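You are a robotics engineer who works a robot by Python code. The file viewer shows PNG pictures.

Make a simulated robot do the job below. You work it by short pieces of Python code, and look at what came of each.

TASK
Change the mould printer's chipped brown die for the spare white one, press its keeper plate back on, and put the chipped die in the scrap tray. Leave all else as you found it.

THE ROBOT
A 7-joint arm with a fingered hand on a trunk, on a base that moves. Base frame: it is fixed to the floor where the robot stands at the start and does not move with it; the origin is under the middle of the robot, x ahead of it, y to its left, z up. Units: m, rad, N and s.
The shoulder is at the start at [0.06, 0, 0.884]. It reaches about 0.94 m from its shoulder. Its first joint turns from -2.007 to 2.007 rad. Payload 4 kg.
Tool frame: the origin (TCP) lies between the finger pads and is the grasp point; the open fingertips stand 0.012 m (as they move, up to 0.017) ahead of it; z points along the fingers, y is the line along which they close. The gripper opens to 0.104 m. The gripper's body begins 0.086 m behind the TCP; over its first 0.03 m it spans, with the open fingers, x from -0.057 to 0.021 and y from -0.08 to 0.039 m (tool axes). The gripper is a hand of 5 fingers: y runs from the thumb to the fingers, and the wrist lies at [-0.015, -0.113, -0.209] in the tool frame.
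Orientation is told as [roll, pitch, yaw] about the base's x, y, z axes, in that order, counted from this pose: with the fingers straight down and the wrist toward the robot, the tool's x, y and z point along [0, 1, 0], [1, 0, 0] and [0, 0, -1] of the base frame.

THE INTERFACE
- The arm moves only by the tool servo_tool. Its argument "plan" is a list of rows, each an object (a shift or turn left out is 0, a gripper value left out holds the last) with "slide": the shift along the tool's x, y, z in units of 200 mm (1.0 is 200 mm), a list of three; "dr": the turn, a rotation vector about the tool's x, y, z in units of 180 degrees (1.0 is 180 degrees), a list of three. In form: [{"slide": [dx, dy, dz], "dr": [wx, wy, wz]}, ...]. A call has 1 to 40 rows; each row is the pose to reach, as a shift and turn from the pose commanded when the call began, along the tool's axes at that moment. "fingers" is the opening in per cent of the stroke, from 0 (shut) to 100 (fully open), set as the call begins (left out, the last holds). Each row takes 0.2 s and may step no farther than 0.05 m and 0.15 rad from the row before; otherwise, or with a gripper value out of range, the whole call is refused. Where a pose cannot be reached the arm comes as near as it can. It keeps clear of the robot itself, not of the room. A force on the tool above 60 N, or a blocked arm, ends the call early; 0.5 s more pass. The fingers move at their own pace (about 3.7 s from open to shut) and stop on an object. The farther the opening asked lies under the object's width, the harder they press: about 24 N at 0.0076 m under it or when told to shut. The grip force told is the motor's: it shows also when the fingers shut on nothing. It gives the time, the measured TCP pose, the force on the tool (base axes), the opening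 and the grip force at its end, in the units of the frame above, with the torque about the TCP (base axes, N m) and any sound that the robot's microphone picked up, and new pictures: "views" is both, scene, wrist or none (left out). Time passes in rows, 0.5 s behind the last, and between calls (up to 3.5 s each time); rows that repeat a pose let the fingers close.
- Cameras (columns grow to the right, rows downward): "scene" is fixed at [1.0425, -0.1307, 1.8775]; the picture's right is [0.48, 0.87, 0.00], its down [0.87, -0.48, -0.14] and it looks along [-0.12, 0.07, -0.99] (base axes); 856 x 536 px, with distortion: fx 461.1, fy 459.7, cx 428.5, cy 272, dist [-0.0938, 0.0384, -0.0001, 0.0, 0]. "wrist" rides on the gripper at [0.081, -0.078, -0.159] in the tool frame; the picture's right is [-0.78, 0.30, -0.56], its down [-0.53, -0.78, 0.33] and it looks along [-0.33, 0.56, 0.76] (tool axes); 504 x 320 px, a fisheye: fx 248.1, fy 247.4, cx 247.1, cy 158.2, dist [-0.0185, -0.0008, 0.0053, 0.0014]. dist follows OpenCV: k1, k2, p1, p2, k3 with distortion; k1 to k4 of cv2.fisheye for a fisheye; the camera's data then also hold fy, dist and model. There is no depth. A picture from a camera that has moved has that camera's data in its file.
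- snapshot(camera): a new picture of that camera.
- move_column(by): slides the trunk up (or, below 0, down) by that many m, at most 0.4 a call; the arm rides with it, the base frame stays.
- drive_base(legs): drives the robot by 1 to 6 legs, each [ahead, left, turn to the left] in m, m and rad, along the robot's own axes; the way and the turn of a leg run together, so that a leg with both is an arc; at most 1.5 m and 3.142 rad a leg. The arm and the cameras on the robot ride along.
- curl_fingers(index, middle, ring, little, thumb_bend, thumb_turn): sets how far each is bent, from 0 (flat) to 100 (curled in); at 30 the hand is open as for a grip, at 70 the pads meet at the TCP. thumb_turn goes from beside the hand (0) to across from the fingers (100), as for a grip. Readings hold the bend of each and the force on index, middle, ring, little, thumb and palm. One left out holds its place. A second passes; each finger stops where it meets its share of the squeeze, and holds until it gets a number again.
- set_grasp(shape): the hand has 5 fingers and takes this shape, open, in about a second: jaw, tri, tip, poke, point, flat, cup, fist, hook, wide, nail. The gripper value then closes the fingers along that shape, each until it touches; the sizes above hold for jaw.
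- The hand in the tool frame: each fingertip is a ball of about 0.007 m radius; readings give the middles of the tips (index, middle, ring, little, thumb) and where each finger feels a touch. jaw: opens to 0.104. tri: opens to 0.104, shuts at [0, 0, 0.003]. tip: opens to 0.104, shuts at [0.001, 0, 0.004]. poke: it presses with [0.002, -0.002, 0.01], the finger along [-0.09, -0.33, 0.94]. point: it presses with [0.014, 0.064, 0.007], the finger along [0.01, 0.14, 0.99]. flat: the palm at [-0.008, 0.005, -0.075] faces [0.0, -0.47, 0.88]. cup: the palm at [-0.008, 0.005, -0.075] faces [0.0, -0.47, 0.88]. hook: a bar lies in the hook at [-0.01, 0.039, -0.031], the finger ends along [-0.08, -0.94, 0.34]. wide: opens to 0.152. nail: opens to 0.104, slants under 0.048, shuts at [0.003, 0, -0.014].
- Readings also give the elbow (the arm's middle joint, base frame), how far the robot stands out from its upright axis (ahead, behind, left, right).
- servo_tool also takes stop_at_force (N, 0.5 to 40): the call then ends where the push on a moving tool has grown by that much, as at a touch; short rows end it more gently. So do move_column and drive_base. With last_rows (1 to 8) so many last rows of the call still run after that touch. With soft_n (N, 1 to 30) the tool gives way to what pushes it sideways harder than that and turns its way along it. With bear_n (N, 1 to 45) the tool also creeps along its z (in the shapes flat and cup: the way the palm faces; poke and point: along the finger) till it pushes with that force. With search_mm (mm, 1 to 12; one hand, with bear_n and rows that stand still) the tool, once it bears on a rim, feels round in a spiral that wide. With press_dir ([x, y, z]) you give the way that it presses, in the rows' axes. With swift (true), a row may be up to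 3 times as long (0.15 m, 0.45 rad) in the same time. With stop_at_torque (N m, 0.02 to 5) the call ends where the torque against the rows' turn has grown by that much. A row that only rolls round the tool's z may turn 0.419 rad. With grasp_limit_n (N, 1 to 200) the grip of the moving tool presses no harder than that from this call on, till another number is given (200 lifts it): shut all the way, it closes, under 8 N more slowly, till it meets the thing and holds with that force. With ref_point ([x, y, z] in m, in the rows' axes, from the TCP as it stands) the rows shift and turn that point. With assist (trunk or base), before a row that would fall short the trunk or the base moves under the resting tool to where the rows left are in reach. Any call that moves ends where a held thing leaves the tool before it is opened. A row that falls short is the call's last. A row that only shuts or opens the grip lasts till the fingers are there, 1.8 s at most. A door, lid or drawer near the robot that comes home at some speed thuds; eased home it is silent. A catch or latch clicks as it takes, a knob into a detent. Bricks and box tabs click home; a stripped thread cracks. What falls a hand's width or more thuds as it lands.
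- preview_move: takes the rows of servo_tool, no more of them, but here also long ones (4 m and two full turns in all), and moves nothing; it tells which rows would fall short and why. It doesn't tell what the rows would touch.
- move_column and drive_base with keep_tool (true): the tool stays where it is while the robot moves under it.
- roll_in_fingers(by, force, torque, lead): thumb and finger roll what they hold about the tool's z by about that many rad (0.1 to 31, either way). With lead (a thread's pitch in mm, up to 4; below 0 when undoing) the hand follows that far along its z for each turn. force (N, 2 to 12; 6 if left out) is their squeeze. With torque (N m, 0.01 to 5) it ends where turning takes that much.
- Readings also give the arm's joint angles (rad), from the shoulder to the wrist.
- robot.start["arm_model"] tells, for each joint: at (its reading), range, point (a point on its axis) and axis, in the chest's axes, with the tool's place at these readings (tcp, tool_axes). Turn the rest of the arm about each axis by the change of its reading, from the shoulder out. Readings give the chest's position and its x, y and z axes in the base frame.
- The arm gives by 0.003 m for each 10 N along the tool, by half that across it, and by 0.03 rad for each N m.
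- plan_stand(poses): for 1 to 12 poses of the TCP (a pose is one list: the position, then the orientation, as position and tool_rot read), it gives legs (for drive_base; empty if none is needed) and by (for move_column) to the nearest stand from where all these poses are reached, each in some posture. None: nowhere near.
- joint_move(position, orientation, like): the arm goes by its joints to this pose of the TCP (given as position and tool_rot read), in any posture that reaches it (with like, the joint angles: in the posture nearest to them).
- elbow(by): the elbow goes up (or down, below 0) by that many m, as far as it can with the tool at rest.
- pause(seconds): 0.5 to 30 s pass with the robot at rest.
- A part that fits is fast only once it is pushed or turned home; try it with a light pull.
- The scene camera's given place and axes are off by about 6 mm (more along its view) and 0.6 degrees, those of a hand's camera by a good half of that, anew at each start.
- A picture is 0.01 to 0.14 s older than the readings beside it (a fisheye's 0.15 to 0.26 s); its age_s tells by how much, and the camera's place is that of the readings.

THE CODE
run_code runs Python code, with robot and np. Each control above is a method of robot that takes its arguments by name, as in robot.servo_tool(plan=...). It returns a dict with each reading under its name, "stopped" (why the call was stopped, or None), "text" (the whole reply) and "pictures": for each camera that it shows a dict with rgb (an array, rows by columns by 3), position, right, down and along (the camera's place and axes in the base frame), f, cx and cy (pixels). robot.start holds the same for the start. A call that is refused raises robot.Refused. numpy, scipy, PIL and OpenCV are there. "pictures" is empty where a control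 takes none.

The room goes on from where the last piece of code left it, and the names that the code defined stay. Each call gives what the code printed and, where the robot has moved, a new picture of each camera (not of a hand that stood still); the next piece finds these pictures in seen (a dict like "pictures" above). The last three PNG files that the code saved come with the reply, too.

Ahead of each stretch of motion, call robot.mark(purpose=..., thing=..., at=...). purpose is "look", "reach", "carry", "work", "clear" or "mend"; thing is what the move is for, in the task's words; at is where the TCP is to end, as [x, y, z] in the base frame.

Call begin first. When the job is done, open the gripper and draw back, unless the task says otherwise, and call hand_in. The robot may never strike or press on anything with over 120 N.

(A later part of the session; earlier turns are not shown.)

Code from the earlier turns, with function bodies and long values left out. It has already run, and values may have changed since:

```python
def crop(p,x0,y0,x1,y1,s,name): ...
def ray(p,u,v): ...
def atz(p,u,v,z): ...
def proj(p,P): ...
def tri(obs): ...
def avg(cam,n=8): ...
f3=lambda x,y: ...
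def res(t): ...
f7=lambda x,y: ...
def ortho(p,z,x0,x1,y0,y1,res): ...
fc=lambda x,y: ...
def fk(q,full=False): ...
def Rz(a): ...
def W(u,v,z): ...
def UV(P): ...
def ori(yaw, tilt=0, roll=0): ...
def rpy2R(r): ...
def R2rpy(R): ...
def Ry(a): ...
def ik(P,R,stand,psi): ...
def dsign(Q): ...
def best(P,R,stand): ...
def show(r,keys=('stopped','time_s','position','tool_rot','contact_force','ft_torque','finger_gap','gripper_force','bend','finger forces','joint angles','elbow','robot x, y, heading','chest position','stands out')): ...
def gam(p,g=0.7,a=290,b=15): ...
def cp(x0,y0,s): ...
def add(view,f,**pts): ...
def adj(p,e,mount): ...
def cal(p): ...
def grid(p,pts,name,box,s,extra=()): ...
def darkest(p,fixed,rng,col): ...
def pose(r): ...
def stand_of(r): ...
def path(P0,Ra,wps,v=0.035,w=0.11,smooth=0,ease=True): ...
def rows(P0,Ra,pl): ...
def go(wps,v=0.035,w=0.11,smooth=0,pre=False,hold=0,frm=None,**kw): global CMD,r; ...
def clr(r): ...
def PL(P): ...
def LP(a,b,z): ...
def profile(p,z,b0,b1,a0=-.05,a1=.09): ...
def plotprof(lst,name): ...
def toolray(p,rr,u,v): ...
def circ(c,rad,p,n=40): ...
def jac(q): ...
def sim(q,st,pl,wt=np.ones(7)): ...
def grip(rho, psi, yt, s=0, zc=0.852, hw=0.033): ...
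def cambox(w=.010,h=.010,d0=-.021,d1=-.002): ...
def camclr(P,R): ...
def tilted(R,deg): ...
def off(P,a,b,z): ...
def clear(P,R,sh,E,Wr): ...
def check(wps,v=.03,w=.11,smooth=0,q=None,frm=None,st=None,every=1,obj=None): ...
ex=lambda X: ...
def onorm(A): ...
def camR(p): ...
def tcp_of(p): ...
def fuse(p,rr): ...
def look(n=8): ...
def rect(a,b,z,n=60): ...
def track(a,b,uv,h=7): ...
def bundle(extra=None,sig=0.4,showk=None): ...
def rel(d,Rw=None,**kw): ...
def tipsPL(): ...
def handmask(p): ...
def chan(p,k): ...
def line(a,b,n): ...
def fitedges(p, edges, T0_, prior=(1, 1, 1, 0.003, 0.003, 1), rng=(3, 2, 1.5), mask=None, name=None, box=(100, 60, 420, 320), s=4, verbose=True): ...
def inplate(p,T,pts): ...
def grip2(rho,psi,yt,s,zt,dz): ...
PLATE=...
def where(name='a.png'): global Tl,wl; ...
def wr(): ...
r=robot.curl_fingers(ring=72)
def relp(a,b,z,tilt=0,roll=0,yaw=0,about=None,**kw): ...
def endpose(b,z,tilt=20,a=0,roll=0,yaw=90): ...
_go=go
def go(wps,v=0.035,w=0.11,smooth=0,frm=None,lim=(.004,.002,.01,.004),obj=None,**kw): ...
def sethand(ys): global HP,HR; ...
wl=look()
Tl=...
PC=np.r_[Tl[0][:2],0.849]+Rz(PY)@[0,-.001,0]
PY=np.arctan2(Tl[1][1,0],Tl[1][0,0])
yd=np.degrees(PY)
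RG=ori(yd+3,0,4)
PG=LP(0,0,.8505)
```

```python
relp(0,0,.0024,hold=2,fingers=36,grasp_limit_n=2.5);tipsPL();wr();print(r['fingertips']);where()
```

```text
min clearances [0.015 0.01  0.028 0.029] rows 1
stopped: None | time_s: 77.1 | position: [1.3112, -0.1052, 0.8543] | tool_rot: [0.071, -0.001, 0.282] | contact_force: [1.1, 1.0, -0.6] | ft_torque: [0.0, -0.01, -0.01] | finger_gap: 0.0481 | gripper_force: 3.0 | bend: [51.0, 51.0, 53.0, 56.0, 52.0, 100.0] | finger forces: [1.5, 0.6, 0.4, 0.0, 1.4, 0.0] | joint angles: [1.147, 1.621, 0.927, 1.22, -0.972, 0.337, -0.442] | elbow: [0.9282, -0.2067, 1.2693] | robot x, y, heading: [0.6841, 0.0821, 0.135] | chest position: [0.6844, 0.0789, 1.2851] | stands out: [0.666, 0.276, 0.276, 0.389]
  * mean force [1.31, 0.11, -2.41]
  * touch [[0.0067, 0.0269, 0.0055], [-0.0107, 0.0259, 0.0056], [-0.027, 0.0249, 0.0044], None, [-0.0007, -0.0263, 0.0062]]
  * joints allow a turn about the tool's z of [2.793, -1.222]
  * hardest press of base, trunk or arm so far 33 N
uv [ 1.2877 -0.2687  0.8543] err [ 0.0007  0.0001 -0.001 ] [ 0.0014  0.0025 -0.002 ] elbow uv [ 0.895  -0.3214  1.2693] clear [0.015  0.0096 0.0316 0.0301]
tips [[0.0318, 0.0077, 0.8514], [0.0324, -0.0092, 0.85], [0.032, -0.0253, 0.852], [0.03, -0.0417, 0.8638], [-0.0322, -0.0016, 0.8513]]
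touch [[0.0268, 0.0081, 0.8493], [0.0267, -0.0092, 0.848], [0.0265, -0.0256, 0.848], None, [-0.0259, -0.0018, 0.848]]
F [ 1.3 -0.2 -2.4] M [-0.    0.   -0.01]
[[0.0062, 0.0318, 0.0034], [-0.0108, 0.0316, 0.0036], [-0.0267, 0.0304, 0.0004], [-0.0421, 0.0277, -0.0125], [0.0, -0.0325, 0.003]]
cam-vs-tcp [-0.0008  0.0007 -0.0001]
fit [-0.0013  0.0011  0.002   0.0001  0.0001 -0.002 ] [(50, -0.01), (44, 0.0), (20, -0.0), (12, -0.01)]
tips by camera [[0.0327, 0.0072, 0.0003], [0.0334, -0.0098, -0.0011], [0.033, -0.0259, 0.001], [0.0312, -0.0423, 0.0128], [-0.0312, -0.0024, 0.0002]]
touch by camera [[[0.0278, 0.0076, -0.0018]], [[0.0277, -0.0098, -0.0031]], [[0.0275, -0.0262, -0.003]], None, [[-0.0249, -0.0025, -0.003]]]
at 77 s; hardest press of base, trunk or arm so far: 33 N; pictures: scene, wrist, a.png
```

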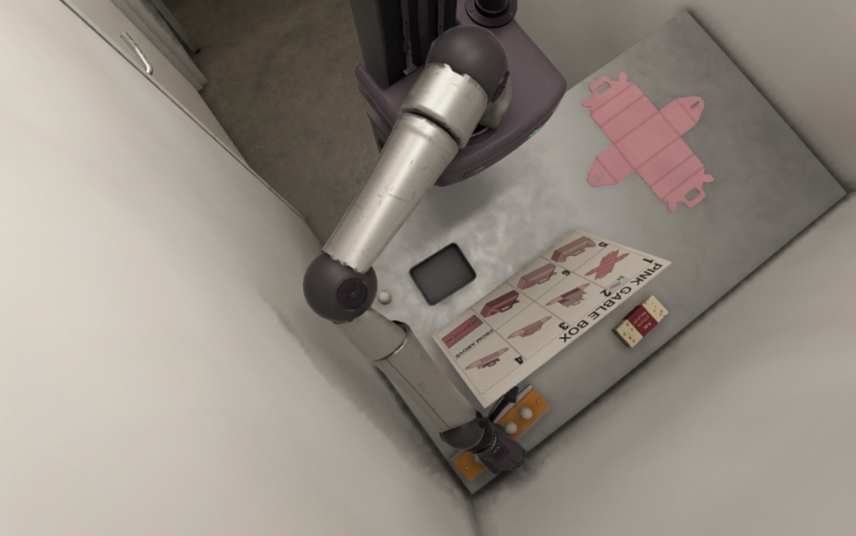

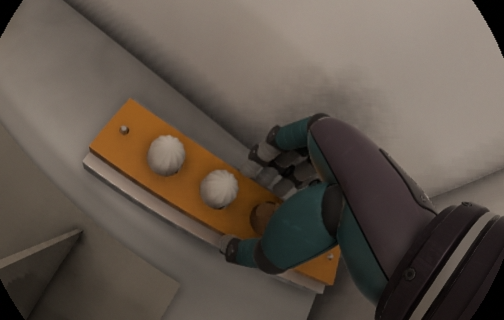

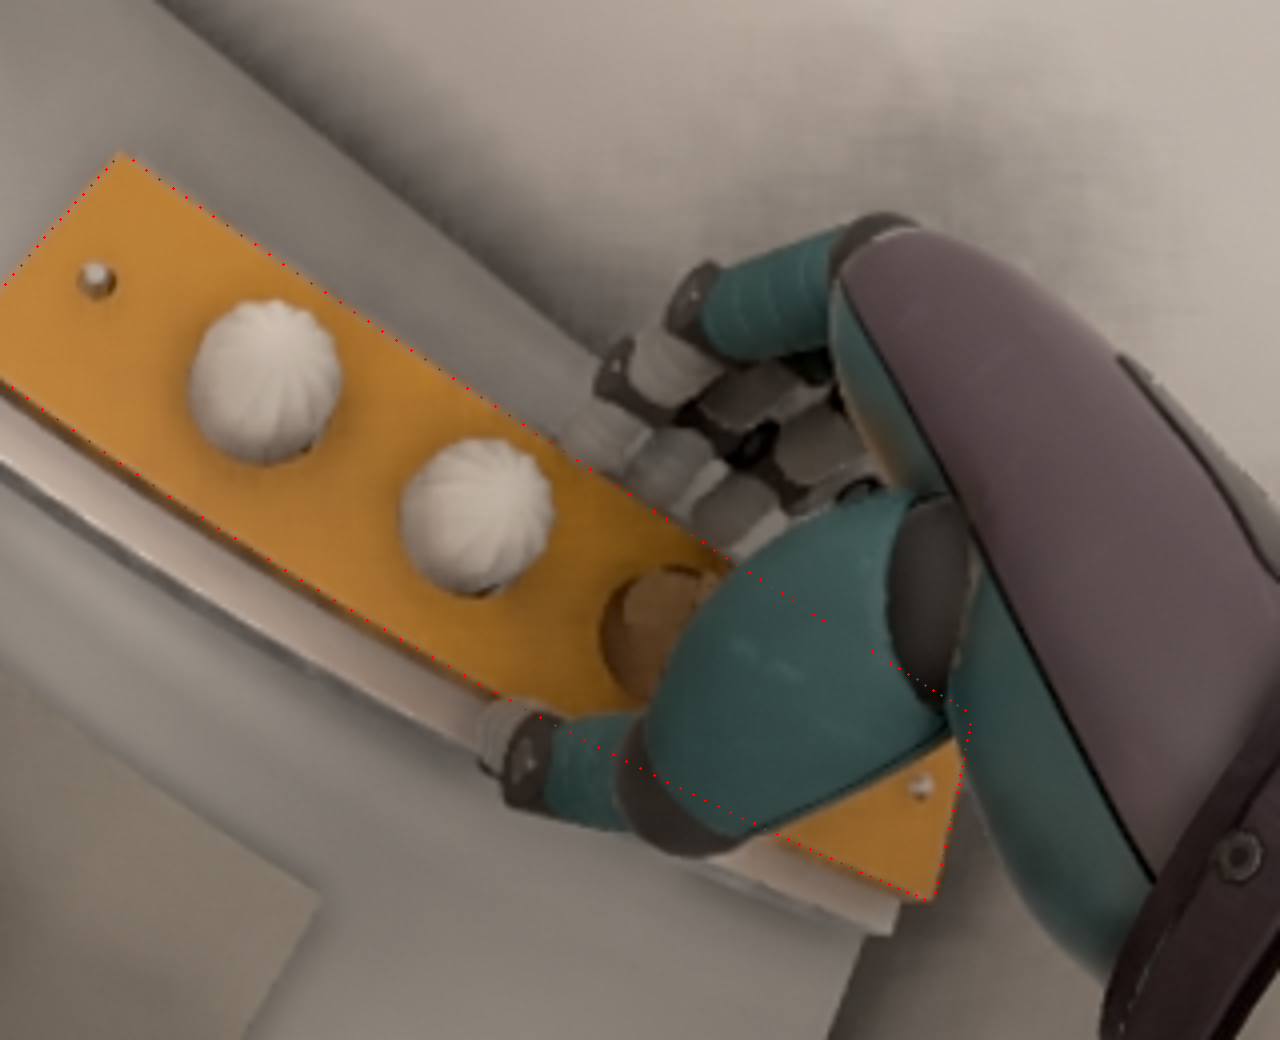

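```python
relp(.0004,0,-.0085,roll=-1.0,v=.003,hold=1);tipsPL();wr()
relp(0,0,0,hold=3,fingers=32,grasp_limit_n=200);tipsPL();wr();print(r['fingertips']);where()
```

```text
min clearances [0.012 0.009 0.029 0.031] rows 4
stopped: None | time_s: 78.4 | position: [1.3127, -0.1065, 0.8505] | tool_rot: [0.053, -0.003, 0.279] | contact_force: [-1.0, 0.4, 9.2] | ft_torque: [-0.01, -0.09, -0.02] | finger_gap: 0.0486 | gripper_force: 2.3 | bend: [52.0, 52.0, 53.0, 56.0, 51.0, 100.0] | finger forces: [1.4, 5.0, 0.3, 0.0, 4.9, 0.1] | joint angles: [1.129, 1.62, 0.904, 1.215, -0.979, 0.311, -0.426] | elbow: [0.9342, -0.2052, 1.2683] | robot x, y, heading: [0.6841, 0.0821, 0.135] | chest position: [0.6833, 0.0802, 1.285] | stands out: [0.667, 0.276, 0.276, 0.387]
  * touch [[0.0069, 0.0246, 0.0038], [-0.0143, 0.029, 0.0096], [-0.0269, 0.0223, 0.0016], None, [-0.0011, -0.0299, 0.0048]]
  * joints allow a turn about the tool's z of [2.618, -1.222]
  * hardest press of base, trunk or arm so far 33 N
uv [ 1.289  -0.2702  0.8505] err [ 0.0011 -0.0014  0.0047] [ 0.0002 -0.0029 -0.003 ] elbow uv [ 0.9011 -0.3207  1.2683] clear [0.0125 0.0085 0.0323 0.0335]
tips [[0.0319, 0.0057, 0.8469], [0.0333, -0.0111, 0.8468], [0.033, -0.0271, 0.8488], [0.031, -0.0433, 0.8608], [-0.031, -0.0028, 0.8478]]
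touch [[0.0257, 0.0064, 0.8471], [0.0311, -0.0143, 0.8402], [0.025, -0.0276, 0.8475], None, [-0.0284, -0.0041, 0.8456]]
F [-0.9  0.6  9.2] M [-0.05 -0.1  -0.02]
min clearances [0.013 0.008 0.032 0.034] rows 1
stopped: None | time_s: 79.6 | position: [1.3122, -0.1054, 0.8516] | tool_rot: [0.051, -0.002, 0.284] | contact_force: [-2.3, 0.3, 9.2] | ft_torque: [-0.04, -0.11, 0.06] | finger_gap: 0.0429 | gripper_force: 23.9 | bend: [52.0, 53.0, 54.0, 57.0, 55.0, 100.0] | finger forces: [11.5, 9.8, 2.9, 0.0, 24.6, 0.0] | joint angles: [1.131, 1.618, 0.904, 1.216, -0.981, 0.311, -0.428] | elbow: [0.9331, -0.2052, 1.2674] | robot x, y, heading: [0.6841, 0.0821, 0.135] | chest position: [0.6832, 0.08, 1.2849] | stands out: [0.666, 0.276, 0.276, 0.387]
  * mean force [-1.91, 0.26, 9.29]
  * touch [[0.0066, 0.026, 0.004], [-0.0124, 0.0261, 0.007], [-0.0273, 0.0239, 0.0001], None, [0.0006, -0.0266, 0.0032]]
  * joints allow a turn about the tool's z of [2.618, -1.222]
  * hardest press of base, trunk or arm so far 33 N
uv [ 1.2886 -0.269   0.8516] err [-0.0005  0.0011  0.0011] [-0.0022  0.0004  0.005 ] elbow uv [ 0.9    -0.3205  1.2674] clear [0.0116 0.0088 0.0325 0.0325]
tips [[0.031, 0.0068, 0.8476], [0.0319, -0.0106, 0.8481], [0.0322, -0.0272, 0.8506], [0.0301, -0.0411, 0.8619], [-0.0294, -0.0022, 0.8485]]
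touch [[0.0269, 0.0074, 0.848], [0.0279, -0.0114, 0.844], [0.0265, -0.0267, 0.8502], None, [-0.0254, -0.0012, 0.8484]]
F [-1.8  0.7  9.3] M [-0.07 -0.12  0.06]
[[0.0057, 0.0301, 0.0044], [-0.0116, 0.0301, 0.003], [-0.0281, 0.0296, -0.0004], [-0.0413, 0.0268, -0.0124], [-0.0001, -0.0307, 0.003]]
cam-vs-tcp [-0.0023  0.0001 -0.0006]
fit [-0.0021  0.0009  0.0024 -0.      0.0005 -0.0012] [(47, 0.02), (42, -0.01), (20, -0.0), (12, -0.04)]
tips by camera [[0.032, 0.0062, -0.0042], [0.0329, -0.0111, -0.0036], [0.0333, -0.0278, -0.0011], [0.0311, -0.0417, 0.0102], [-0.0284, -0.0028, -0.0032]]
touch by camera [[[0.0279, 0.0069, -0.0037]], [[0.0289, -0.0119, -0.0077]], [[0.0275, -0.0272, -0.0016]], None, [[-0.0244, -0.0019, -0.0033]]]
at 80 s; hardest press of base, trunk or arm so far: 33 N; pictures: scene, wrist, a.png
```

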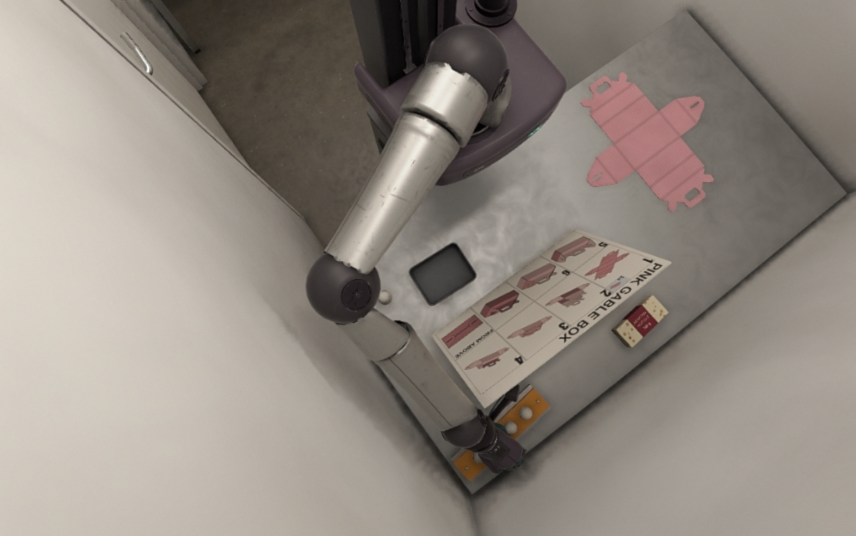

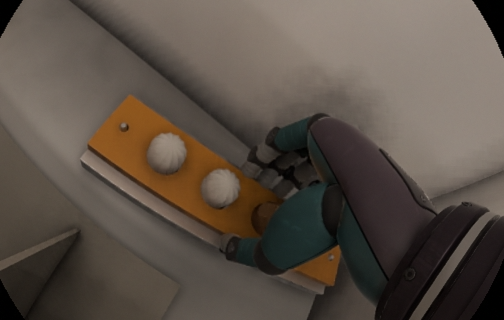

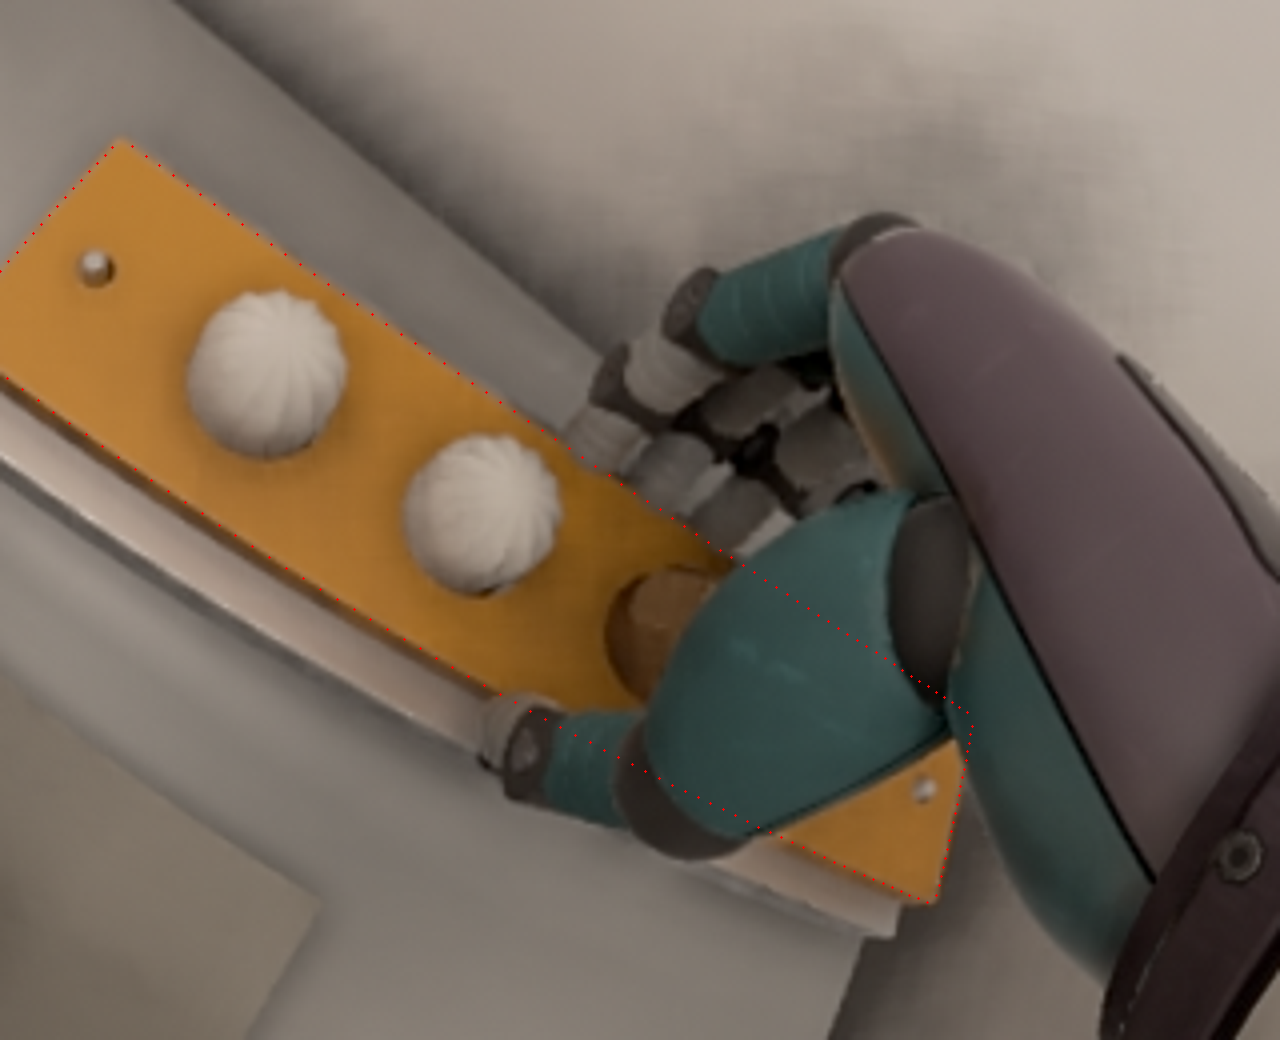

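```python
wseat=wl;Tseat=Tl;rseat=r
robot.mark(purpose='work',thing='keeper plate',at=(pose(r)[0]+[0,0,.035]).tolist())
relp(-.0007,0,.016,v=.004,hold=1);tipsPL();wr()
wl=look();crop(gam(wl),60,70,380,320,4,'a.png')
```

```text
min clearances [0.011 0.009 0.03  0.024] rows 6
stopped: None | time_s: 81.2 | position: [1.3106, -0.1047, 0.8616] | tool_rot: [0.054, 0.005, 0.282] | contact_force: [-0.7, -0.3, -1.0] | ft_torque: [0.02, -0.02, 0.05] | finger_gap: 0.0412 | gripper_force: 23.8 | bend: [52.0, 52.0, 53.0, 57.0, 55.0, 100.0] | finger forces: [12.4, 6.4, 3.2, 0.0, 22.3, 0.1] | joint angles: [1.134, 1.587, 0.899, 1.241, -0.972, 0.318, -0.412] | elbow: [0.9279, -0.2074, 1.2796] | robot x, y, heading: [0.6841, 0.0821, 0.135] | chest position: [0.6845, 0.0786, 1.2851] | stands out: [0.665, 0.276, 0.276, 0.389]
  * touch [[0.0063, 0.0266, 0.0036], [-0.0108, 0.026, 0.005], [-0.0279, 0.0257, 0.0004], None, [0.0001, -0.0259, 0.0029]]
  * joints allow a turn about the tool's z of [2.793, -1.222]
  * heard pop
  * hardest press of base, trunk or arm so far 33 N
uv [ 1.2871 -0.2681  0.8616] err [-0.0009  0.0009 -0.006 ] [ 0.0009  0.0076 -0.002 ] elbow uv [ 0.8946 -0.3221  1.2796] clear [0.0108 0.01   0.0309 0.0269]
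tips [[0.0301, 0.0079, 0.8575], [0.0297, -0.0084, 0.8571], [0.031, -0.0258, 0.8606], [0.0287, -0.0402, 0.8716], [-0.0308, -0.001, 0.8588]]
touch [[0.0261, 0.0082, 0.8582], [0.0263, -0.0089, 0.8559], [0.0268, -0.0262, 0.8596], None, [-0.0261, -0.0006, 0.8588]]
F [-0.8 -0.1 -1. ] M [ 0.02 -0.04  0.05]
cam-vs-tcp [-0.0006 -0.001  -0.0008]
at 81 s; hardest press of base, trunk or arm so far: 33 N; pictures: scene, wrist, a.png
```

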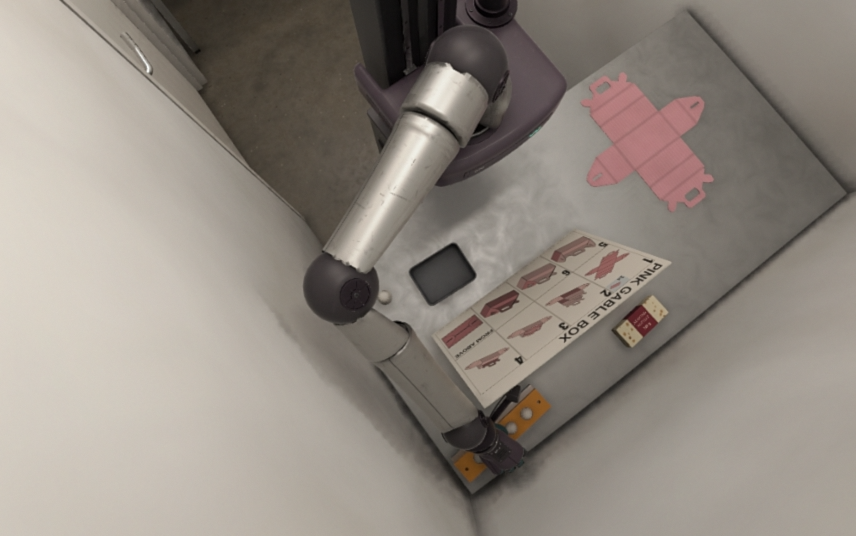

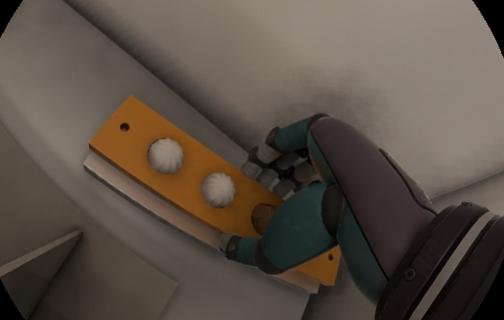

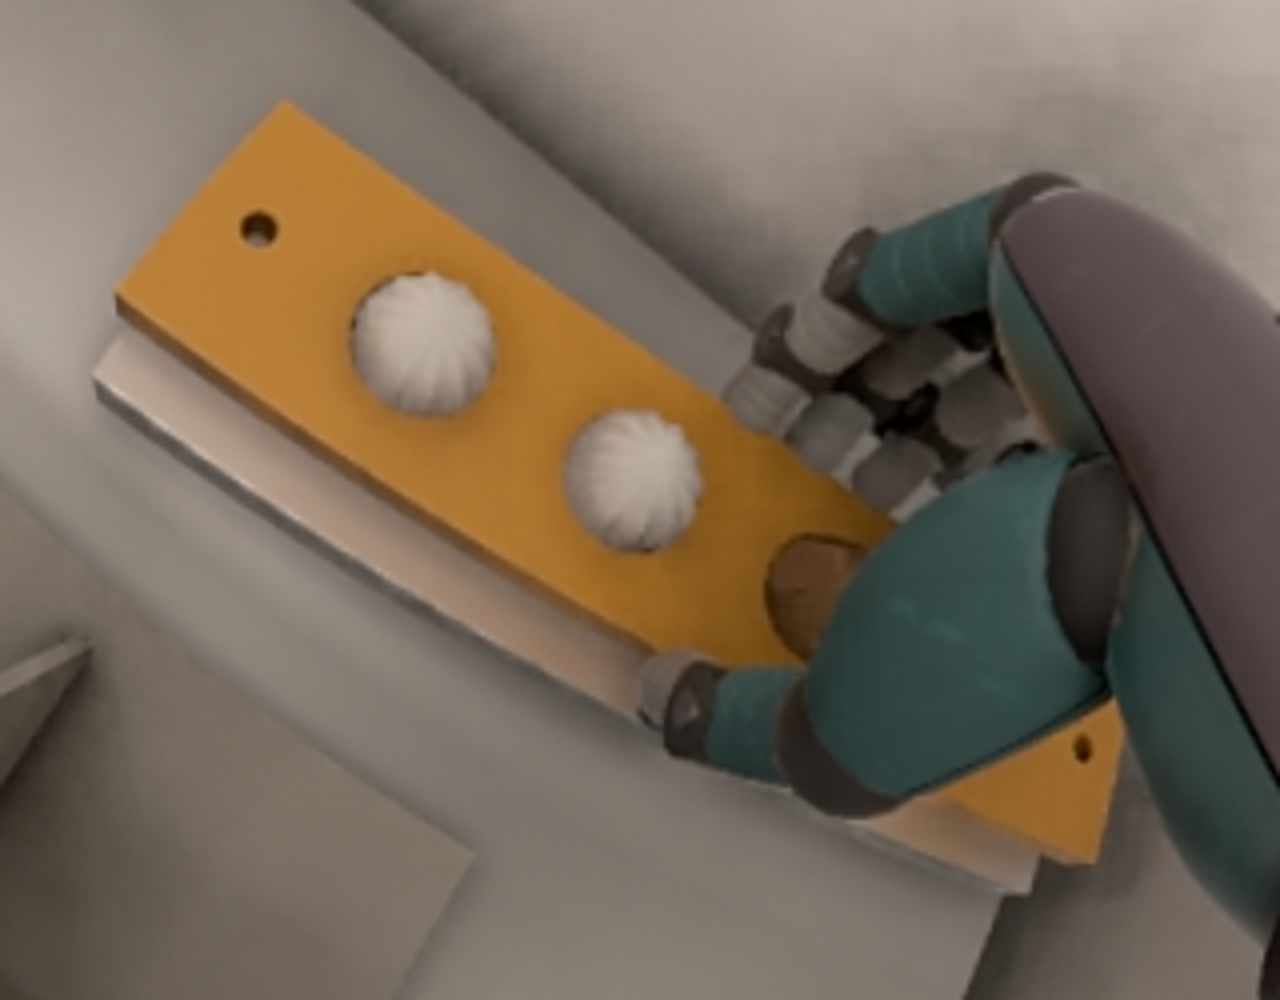

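```python
wup10=wl;rup10=r
relp(0,0,.025,v=.005,stop_at_force=5,hold=1);wr()
wl=look();wup35=wl;rup35=r;crop(gam(wl),60,70,380,320,4,'a.png')
P,R=pose(r)
Th=fitedges(cal(wl),PLATE,(LP(0,0,.885),Rz(PY)),prior=(1,1,1,.05,.02,1),rng=(5,3,2))
Pc,Rc=tcp_of(wl);HELD=(Rc.T@(Th[0]-Pc),Rc.T@Th[1]);print(HELD[0])
OBJ=HELD[0]+np.array([[a,b,c] for a in(-.026,.026) for b in np.linspace(-.119,.119,13) for c in(0,-.01)])@HELD[1].T
RS=Rz(np.radians(4))@R;PS=W(1.22,.345,.836)
wp=[(off(P,-.002,0,.025),tilted(R,6)),(W(1.272,-.255,.975),tilted(R,8)),(W(1.262,-.1,1.0),tilted(R,6)),(W(1.24,.29,.99),tilted(RS,3)),(PS+[0,0,.08],RS),(PS+[0,0,.015],RS)]
_=check(wp,v=.035,w=.08,smooth=1.5,obj=OBJ,every=2)
_=_go(wp,v=.035,w=.08,smooth=1.5,pre=True)
```

```text
min clearances [0.008 0.01  0.028 0.014] rows 7
stopped: None | time_s: 83.0 | position: [1.3099, -0.1057, 0.8869] | tool_rot: [0.052, 0.004, 0.283] | contact_force: [0.0, -1.2, -1.5] | ft_torque: [0.01, -0.03, 0.02] | finger_gap: 0.0412 | gripper_force: 23.7 | bend: [52.0, 52.0, 53.0, 57.0, 55.0, 100.0] | finger forces: [12.5, 6.6, 3.4, 0.0, 22.6, 0.0] | joint angles: [1.145, 1.525, 0.901, 1.286, -0.955, 0.33, -0.387] | elbow: [0.9264, -0.2073, 1.2989] | robot x, y, heading: [0.6841, 0.0821, 0.135] | chest position: [0.6845, 0.0786, 1.285] | stands out: [0.665, 0.276, 0.276, 0.39]
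  * touch [[0.006, 0.0265, 0.0033], [-0.0113, 0.026, 0.0034], [-0.0272, 0.0246, 0.0003], None, [0.0003, -0.0257, 0.0029]]
  * joints allow a turn about the tool's z of [2.793, -1.396]
  * hardest press of base, trunk or arm so far 33 N
uv [ 1.2863 -0.269   0.8869] err [-0.0007 -0.001   0.0003] [-0.0016 -0.0015  0.001 ] elbow uv [ 0.8931 -0.3218  1.2989] clear [0.0088 0.0109 0.0312 0.0132]
F [-0.3 -1.2 -1.5] M [ 0.05 -0.04  0.02]
cam-vs-tcp [ 0.0004 -0.0005 -0.0007]
fit [-0.0027 -0.0001  0.0014  0.003   0.0263 -0.0013] [(38, 0.03), (44, -0.02), (20, -0.01), (12, -0.02)]
[ 0.0007 -0.0017  0.0002]
0 [ 1.286 -0.269  0.896] E [ 0.901 -0.321  1.311] clr [0.012 0.01  0.032 0.012] [ 1.12  1.5   0.89  1.28 -0.94  0.37 -0.36]  obj 0.161 0.041 0.015 zmin 0.884
2 [ 1.277 -0.257  0.947] E [ 0.905 -0.311  1.362] clr [0.026 0.016 0.042 0.033] [ 1.1   1.35  0.88  1.35 -0.91  0.47 -0.26]  obj 0.127 0.049 0.027 zmin 0.933
4 [ 1.269 -0.213  0.981] E [ 0.911 -0.292  1.409] clr [0.034 0.024 0.061 0.061] [ 1.06  1.21  0.85  1.5  -0.92  0.43 -0.11]  obj 0.103 0.057 0.071 zmin 0.967
6 [ 1.265 -0.146  0.992] E [ 0.936 -0.251  1.453] clr [0.036 0.029 0.102 0.07 ] [ 0.92  1.07  0.73  1.65 -0.95  0.28  0.12]  obj 0.094 0.062 0.138 zmin 0.979
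8 [ 1.261 -0.079  0.998] E [ 0.968 -0.185  1.492] clr [0.034 0.033 0.168 0.075] [ 0.68  0.94  0.55  1.76 -0.96  0.13  0.36]  obj 0.087 0.065 0.205 zmin 0.985
10 [ 1.257 -0.011  0.998] E [ 0.996 -0.099  1.516] clr [0.03  0.037 0.254 0.073] [ 0.36  0.85  0.31  1.82 -0.89 -0.01  0.53]  obj 0.083 0.068 0.273 zmin 0.984
12 [1.253 0.057 0.996] E [ 1.005 -0.016  1.523] clr [0.025 0.041 0.337 0.071] [ 0.04  0.82  0.1   1.84 -0.74 -0.09  0.61]  obj 0.081 0.070 0.341 zmin 0.983
14 [1.249 0.125 0.994] E [1.    0.054 1.521] clr [0.02  0.045 0.345 0.077] [-0.23  0.83 -0.04  1.83 -0.6  -0.11  0.66]  obj 0.086 0.073 0.409 zmin 0.981
16 [1.245 0.194 0.992] E [0.986 0.112 1.513] clr [0.016 0.049 0.345 0.114] [-0.46  0.86 -0.13  1.78 -0.48 -0.08  0.71]  obj 0.093 0.075 0.477 zmin 0.979
18 [1.241 0.26  0.988] E [0.968 0.163 1.498] clr [0.052 0.053 0.345 0.166] [-0.65  0.92 -0.21  1.7  -0.39 -0.04  0.77]  obj 0.102 0.078 0.544 zmin 0.975
20 [1.231 0.313 0.958] E [0.948 0.218 1.463] clr [0.087 0.064 0.345 0.207] [-0.84  1.04 -0.32  1.61 -0.29 -0.05  0.85]  obj 0.119 0.087 0.596 zmin 0.946
22 [1.222 0.34  0.9  ] E [0.933 0.265 1.405] clr [0.107 0.074 0.345 0.23 ] [-0.97  1.22 -0.41  1.53 -0.19 -0.12  0.92]  obj 0.149 0.097 0.624 zmin 0.889
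24 [1.22  0.345 0.851] E [0.933 0.281 1.357] clr [0.105 0.076 0.345 0.232] [-1.    1.36 -0.44  1.44 -0.13 -0.16  0.94]  obj 0.173 0.098 0.629 zmin 0.840
25 every row is in reach
fingertips at the last pose, as now bent (base frame): [[1.194, 0.513, 0.847], [1.199, 0.496, 0.846], [1.205, 0.481, 0.849], [1.208, 0.465, 0.861], [1.138, 0.485, 0.848]]
at 83 s; hardest press of base, trunk or arm so far: 33 N; pictures: scene, wrist, a.png
```

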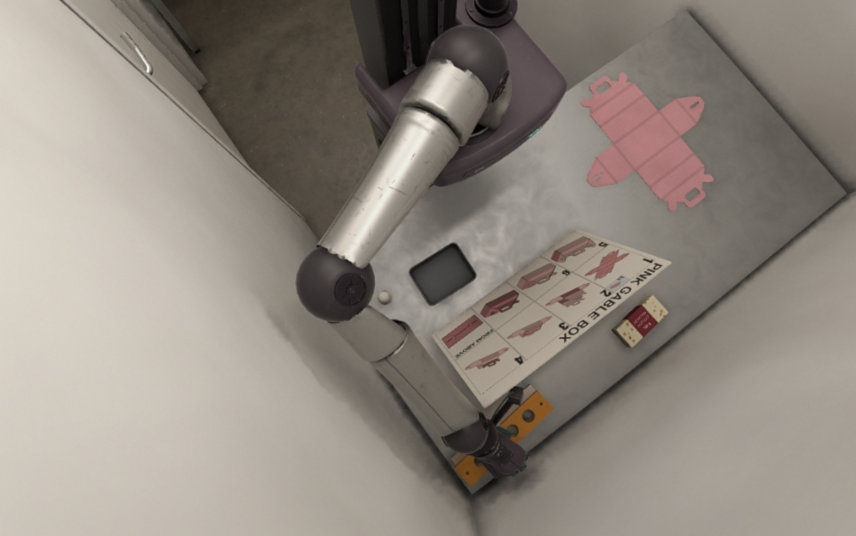

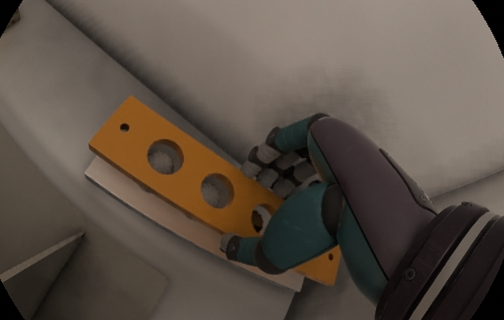

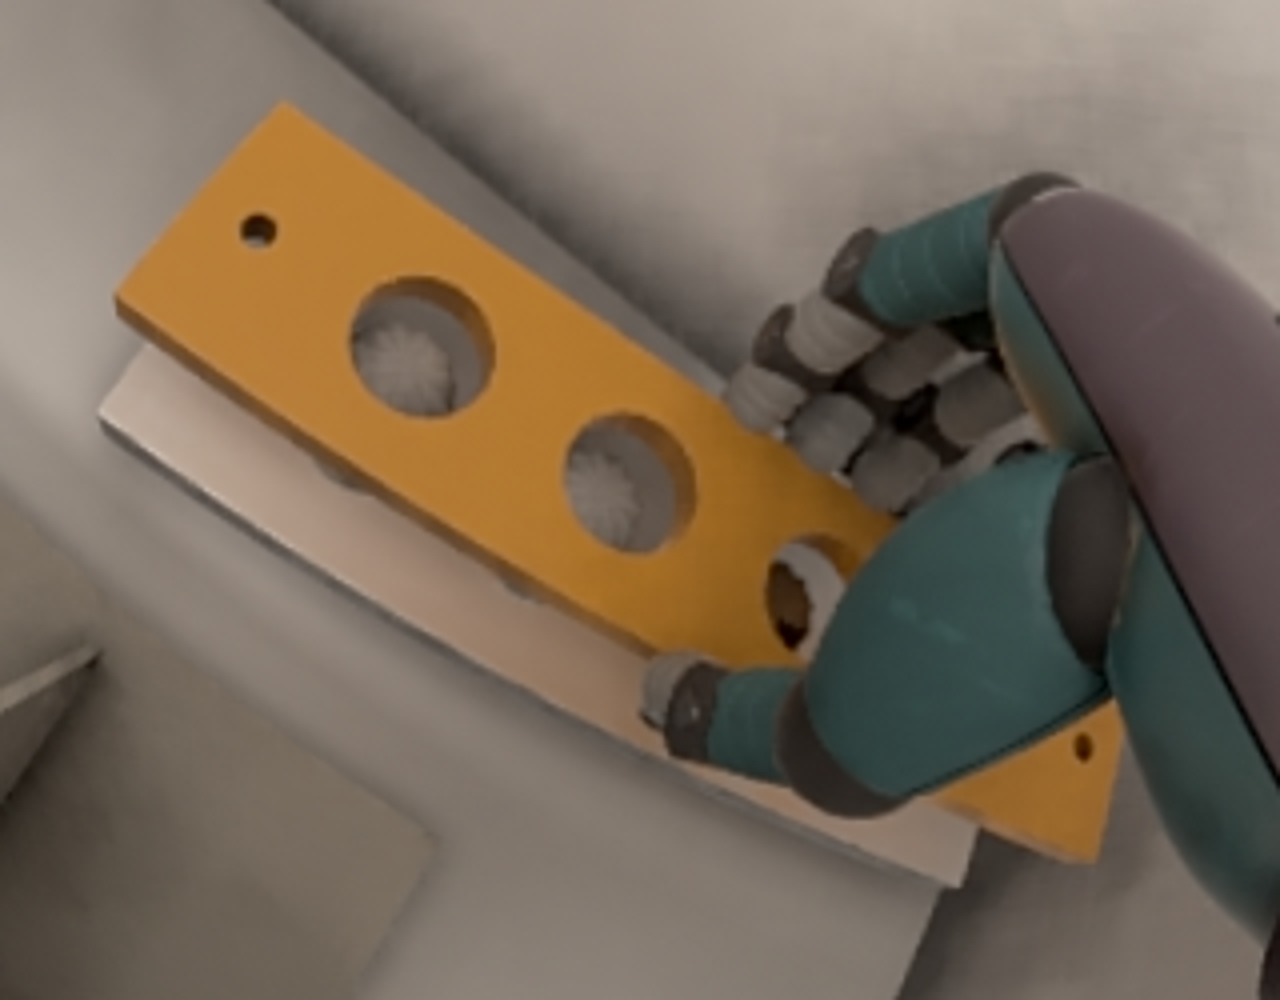

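```python
robot.mark(purpose='carry',thing='keeper plate',at=PS.tolist())
wp=[(off(P,-.002,0,.025),tilted(R,6)),(W(1.272,-.258,.975),tilted(R,8)),(W(1.262,-.1,1.005),tilted(R,7)),(W(1.25,.28,1.0),tilted(RS,5)),(PS+[0,0,.08],RS),(PS+[0,0,.012],RS)]
go(wp,v=.033,w=.06,smooth=1.5,obj=OBJ,hold=1)
wl=look();crop(gam(wl),0,0,504,320,3,'a.png');sc6=avg('scene',12);crop(gam(sc6),440,370,570,500,8,'b.png')
```

```text
min clearances [0.011 0.01  0.031 0.01 ] rows 27
obj [0.08  0.041 0.015]
stopped: None | time_s: 89.1 | position: [1.1665, 0.4964, 0.8471] | tool_rot: [0.05, 0.0, 0.354] | contact_force: [0.8, 0.4, -1.3] | ft_torque: [0.01, 0.02, -0.01] | finger_gap: 0.0412 | gripper_force: 24.0 | bend: [52.0, 52.0, 53.0, 57.0, 55.0, 100.0] | finger forces: [12.5, 6.6, 3.4, 0.0, 22.4, 0.1] | joint angles: [-1.04, 1.382, -0.497, 1.447, -0.311, -0.176, 1.18] | elbow: [0.8746, 0.4048, 1.347] | robot x, y, heading: [0.6841, 0.0821, 0.135] | chest position: [0.6846, 0.0834, 1.2836] | stands out: [0.602, 0.276, 0.378, 0.276]
  * touch [[0.0059, 0.0259, 0.004], [-0.0107, 0.0264, 0.0039], [-0.0261, 0.0246, 0.001], None, [0.0, -0.0265, 0.0036]]
  * joints allow a turn about the tool's z of [1.92, -2.443]
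  * hardest press of base, trunk or arm so far 33 N
uv [1.2195 0.3463 0.8471] err [-0.0006  0.0012 -0.0009] [-0.0005 -0.0044  0.0012] elbow uv [0.9184 0.292  1.347 ] clear [0.1061 0.0768 0.3503 0.2338]
cam-vs-tcp [-0.0005 -0.0006 -0.0014]
at 89 s; hardest press of base, trunk or arm so far: 33 N; pictures: scene, wrist, a.png, b.png
```

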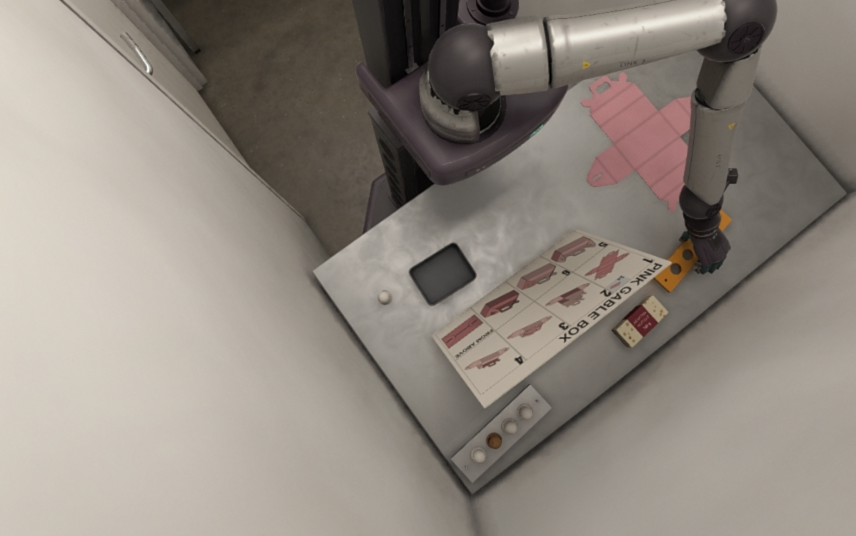

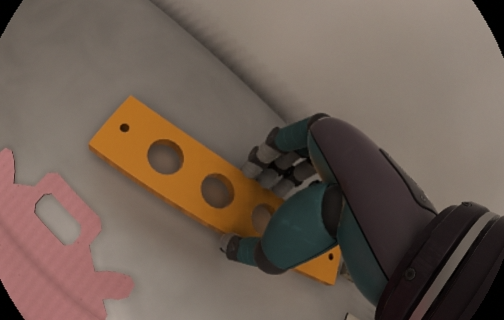

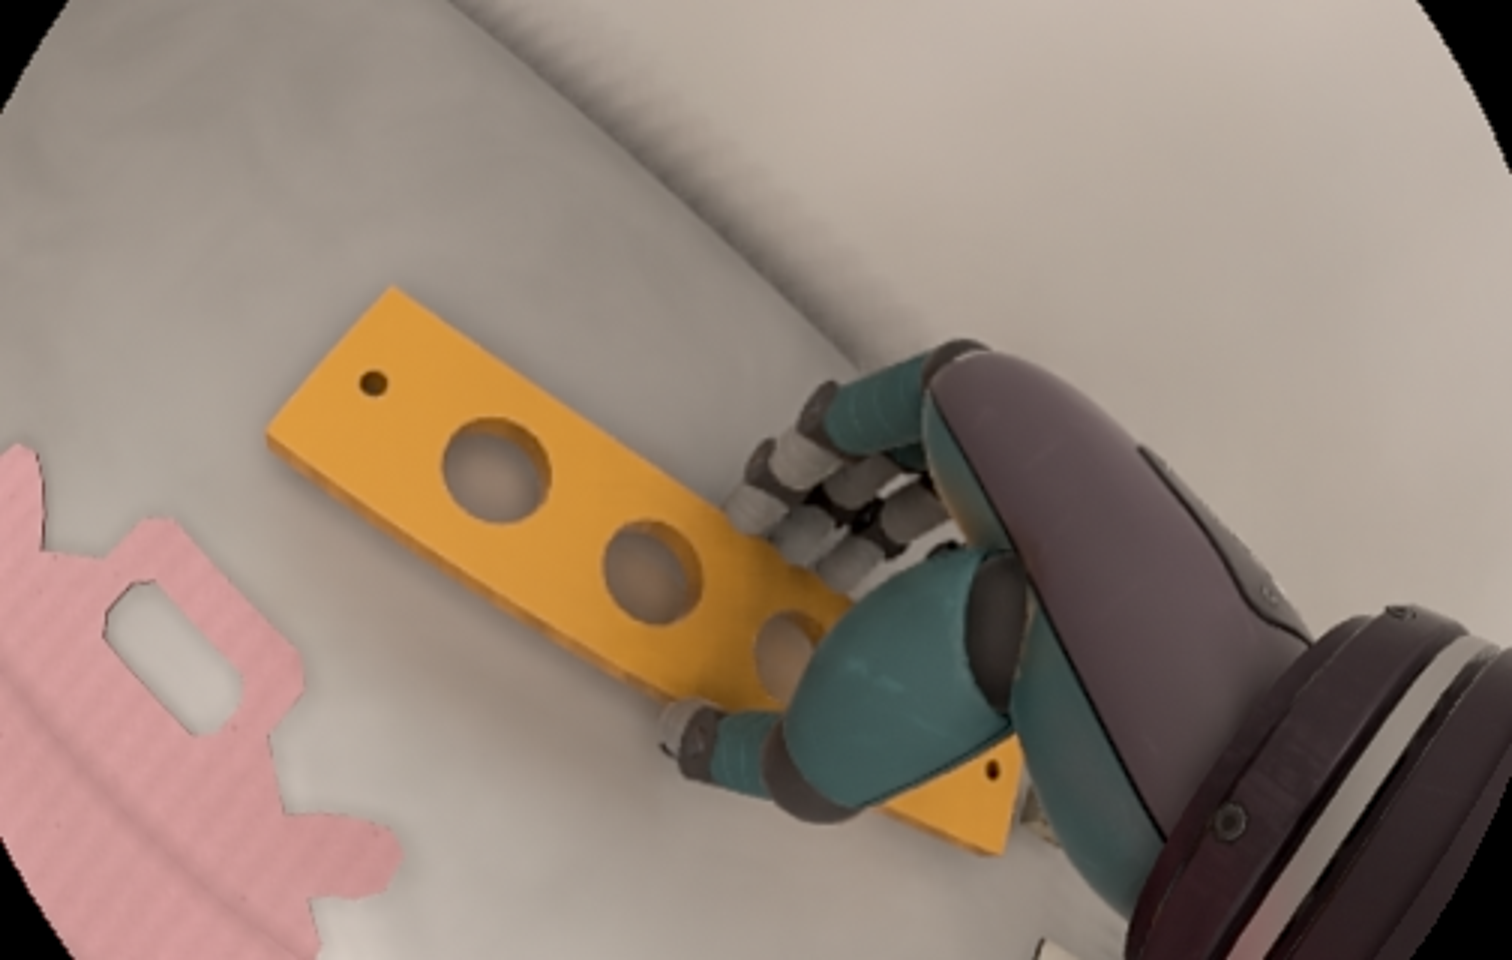

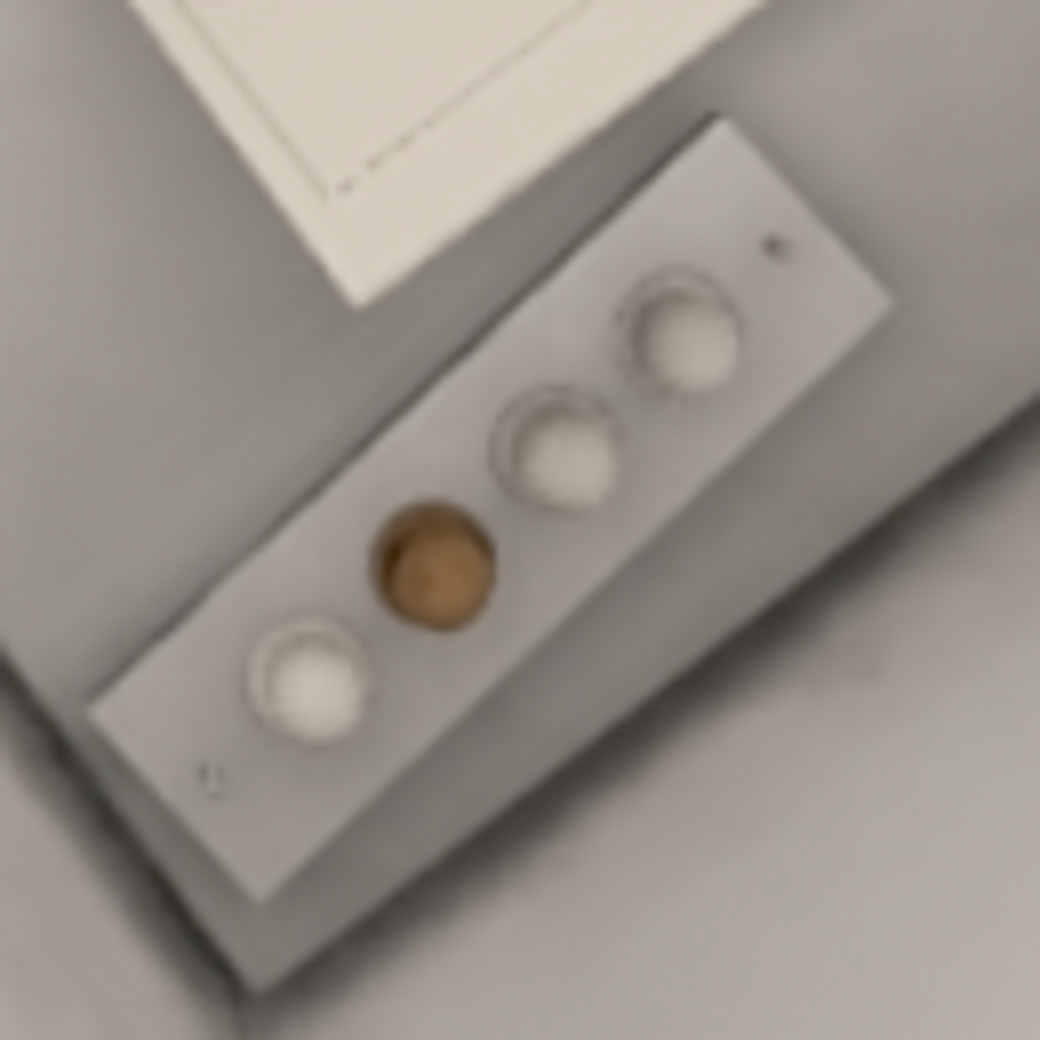

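```python
rel([0,0,-.017],v=.003,stop_at_force=4);rset=r;print(r['touch'])
robot.mark(purpose='clear',thing='keeper plate',at=(pose(r)[0]+[0,0,.05]).tolist())
if r['stopped']:
    rel([0,0,0.001],hold=1,fingers=60)
    wl=look()
    Tput=fitedges(cal(wl),PLATE,(np.r_[pose(r)[0][:2],.835],Rz(PY+np.radians(4))),prior=(1,1,1,.003,.003,1),rng=(5,3,2),name='a.png',box=(60,60,400,320));print(Tput[0],inplate(wl,Tput,r['fingertips']))
fs=cp(440,370,8);c6=cal(sc6)
for q in[(85,714),(724,114),(896,300),(260,906),(311,680),(433,565),(557,450),(680,333),(210,775),(775,245)]: print(PL(atz(c6,*fs(*q),.8385)))
for q in[(370,565),(497,565),(433,499),(433,631)]: print(PL(atz(c6,*fs(*q),.8385)))
crop(gam(sc6),365,230,485,320,9,'b.png')
```

```text
min clearances [0.105 0.077 0.35  0.234] rows 7
stopped: None | time_s: 90.9 | position: [1.1669, 0.4968, 0.8328] | tool_rot: [0.05, -0.002, 0.354] | contact_force: [0.9, 0.3, 0.9] | ft_torque: [-0.02, -0.06, -0.03] | finger_gap: 0.0414 | gripper_force: 23.9 | bend: [52.0, 52.0, 53.0, 57.0, 55.0, 100.0] | finger forces: [12.4, 9.0, 3.9, 0.1, 23.9, 0.0] | joint angles: [-1.042, 1.428, -0.506, 1.415, -0.288, -0.183, 1.182] | elbow: [0.8778, 0.4068, 1.3331] | robot x, y, heading: [0.6841, 0.0821, 0.135] | chest position: [0.6846, 0.0834, 1.2836] | stands out: [0.602, 0.276, 0.379, 0.276]
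  * touch [[0.0072, 0.026, 0.0039], [-0.0114, 0.0262, 0.0055], [-0.028, 0.0255, 0.0016], None, [-0.0007, -0.0259, 0.0025]]
  * joints allow a turn about the tool's z of [1.92, -2.443]
  * hardest press of base, trunk or arm so far 33 N
uv [1.22   0.3466 0.8328] err [0.0004 0.0004 0.0027] [ 0.0007 -0.0019 -0.    ] elbow uv [0.9219 0.2936 1.3331] clear [0.105  0.0764 0.3502 0.234 ]
[[0.0072, 0.026, 0.0039], [-0.0114, 0.0262, 0.0055], [-0.028, 0.0255, 0.0016], None, [-0.0007, -0.0259, 0.0025]]
[-0.036  -0.1188  0.8385]
[-0.0367  0.1215  0.8385]
[0.0329 0.1218 0.8385]
[ 0.0342 -0.1184  0.8385]
[-0.0012 -0.067   0.8385]
[-0.0014 -0.0214  0.8385]
[-0.0012  0.0249  0.8385]
[-0.0014  0.0715  0.8385]
[-0.001  -0.1047  0.8385]
[-0.0009  0.1073  0.8385]
[-0.0131 -0.0341  0.8385]
[ 0.0105 -0.0084  0.8385]
[-0.0145 -0.0093  0.8385]
[ 0.0117 -0.0335  0.8385]
at 91 s; hardest press of base, trunk or arm so far: 33 N; pictures: scene, wrist, b.png
```

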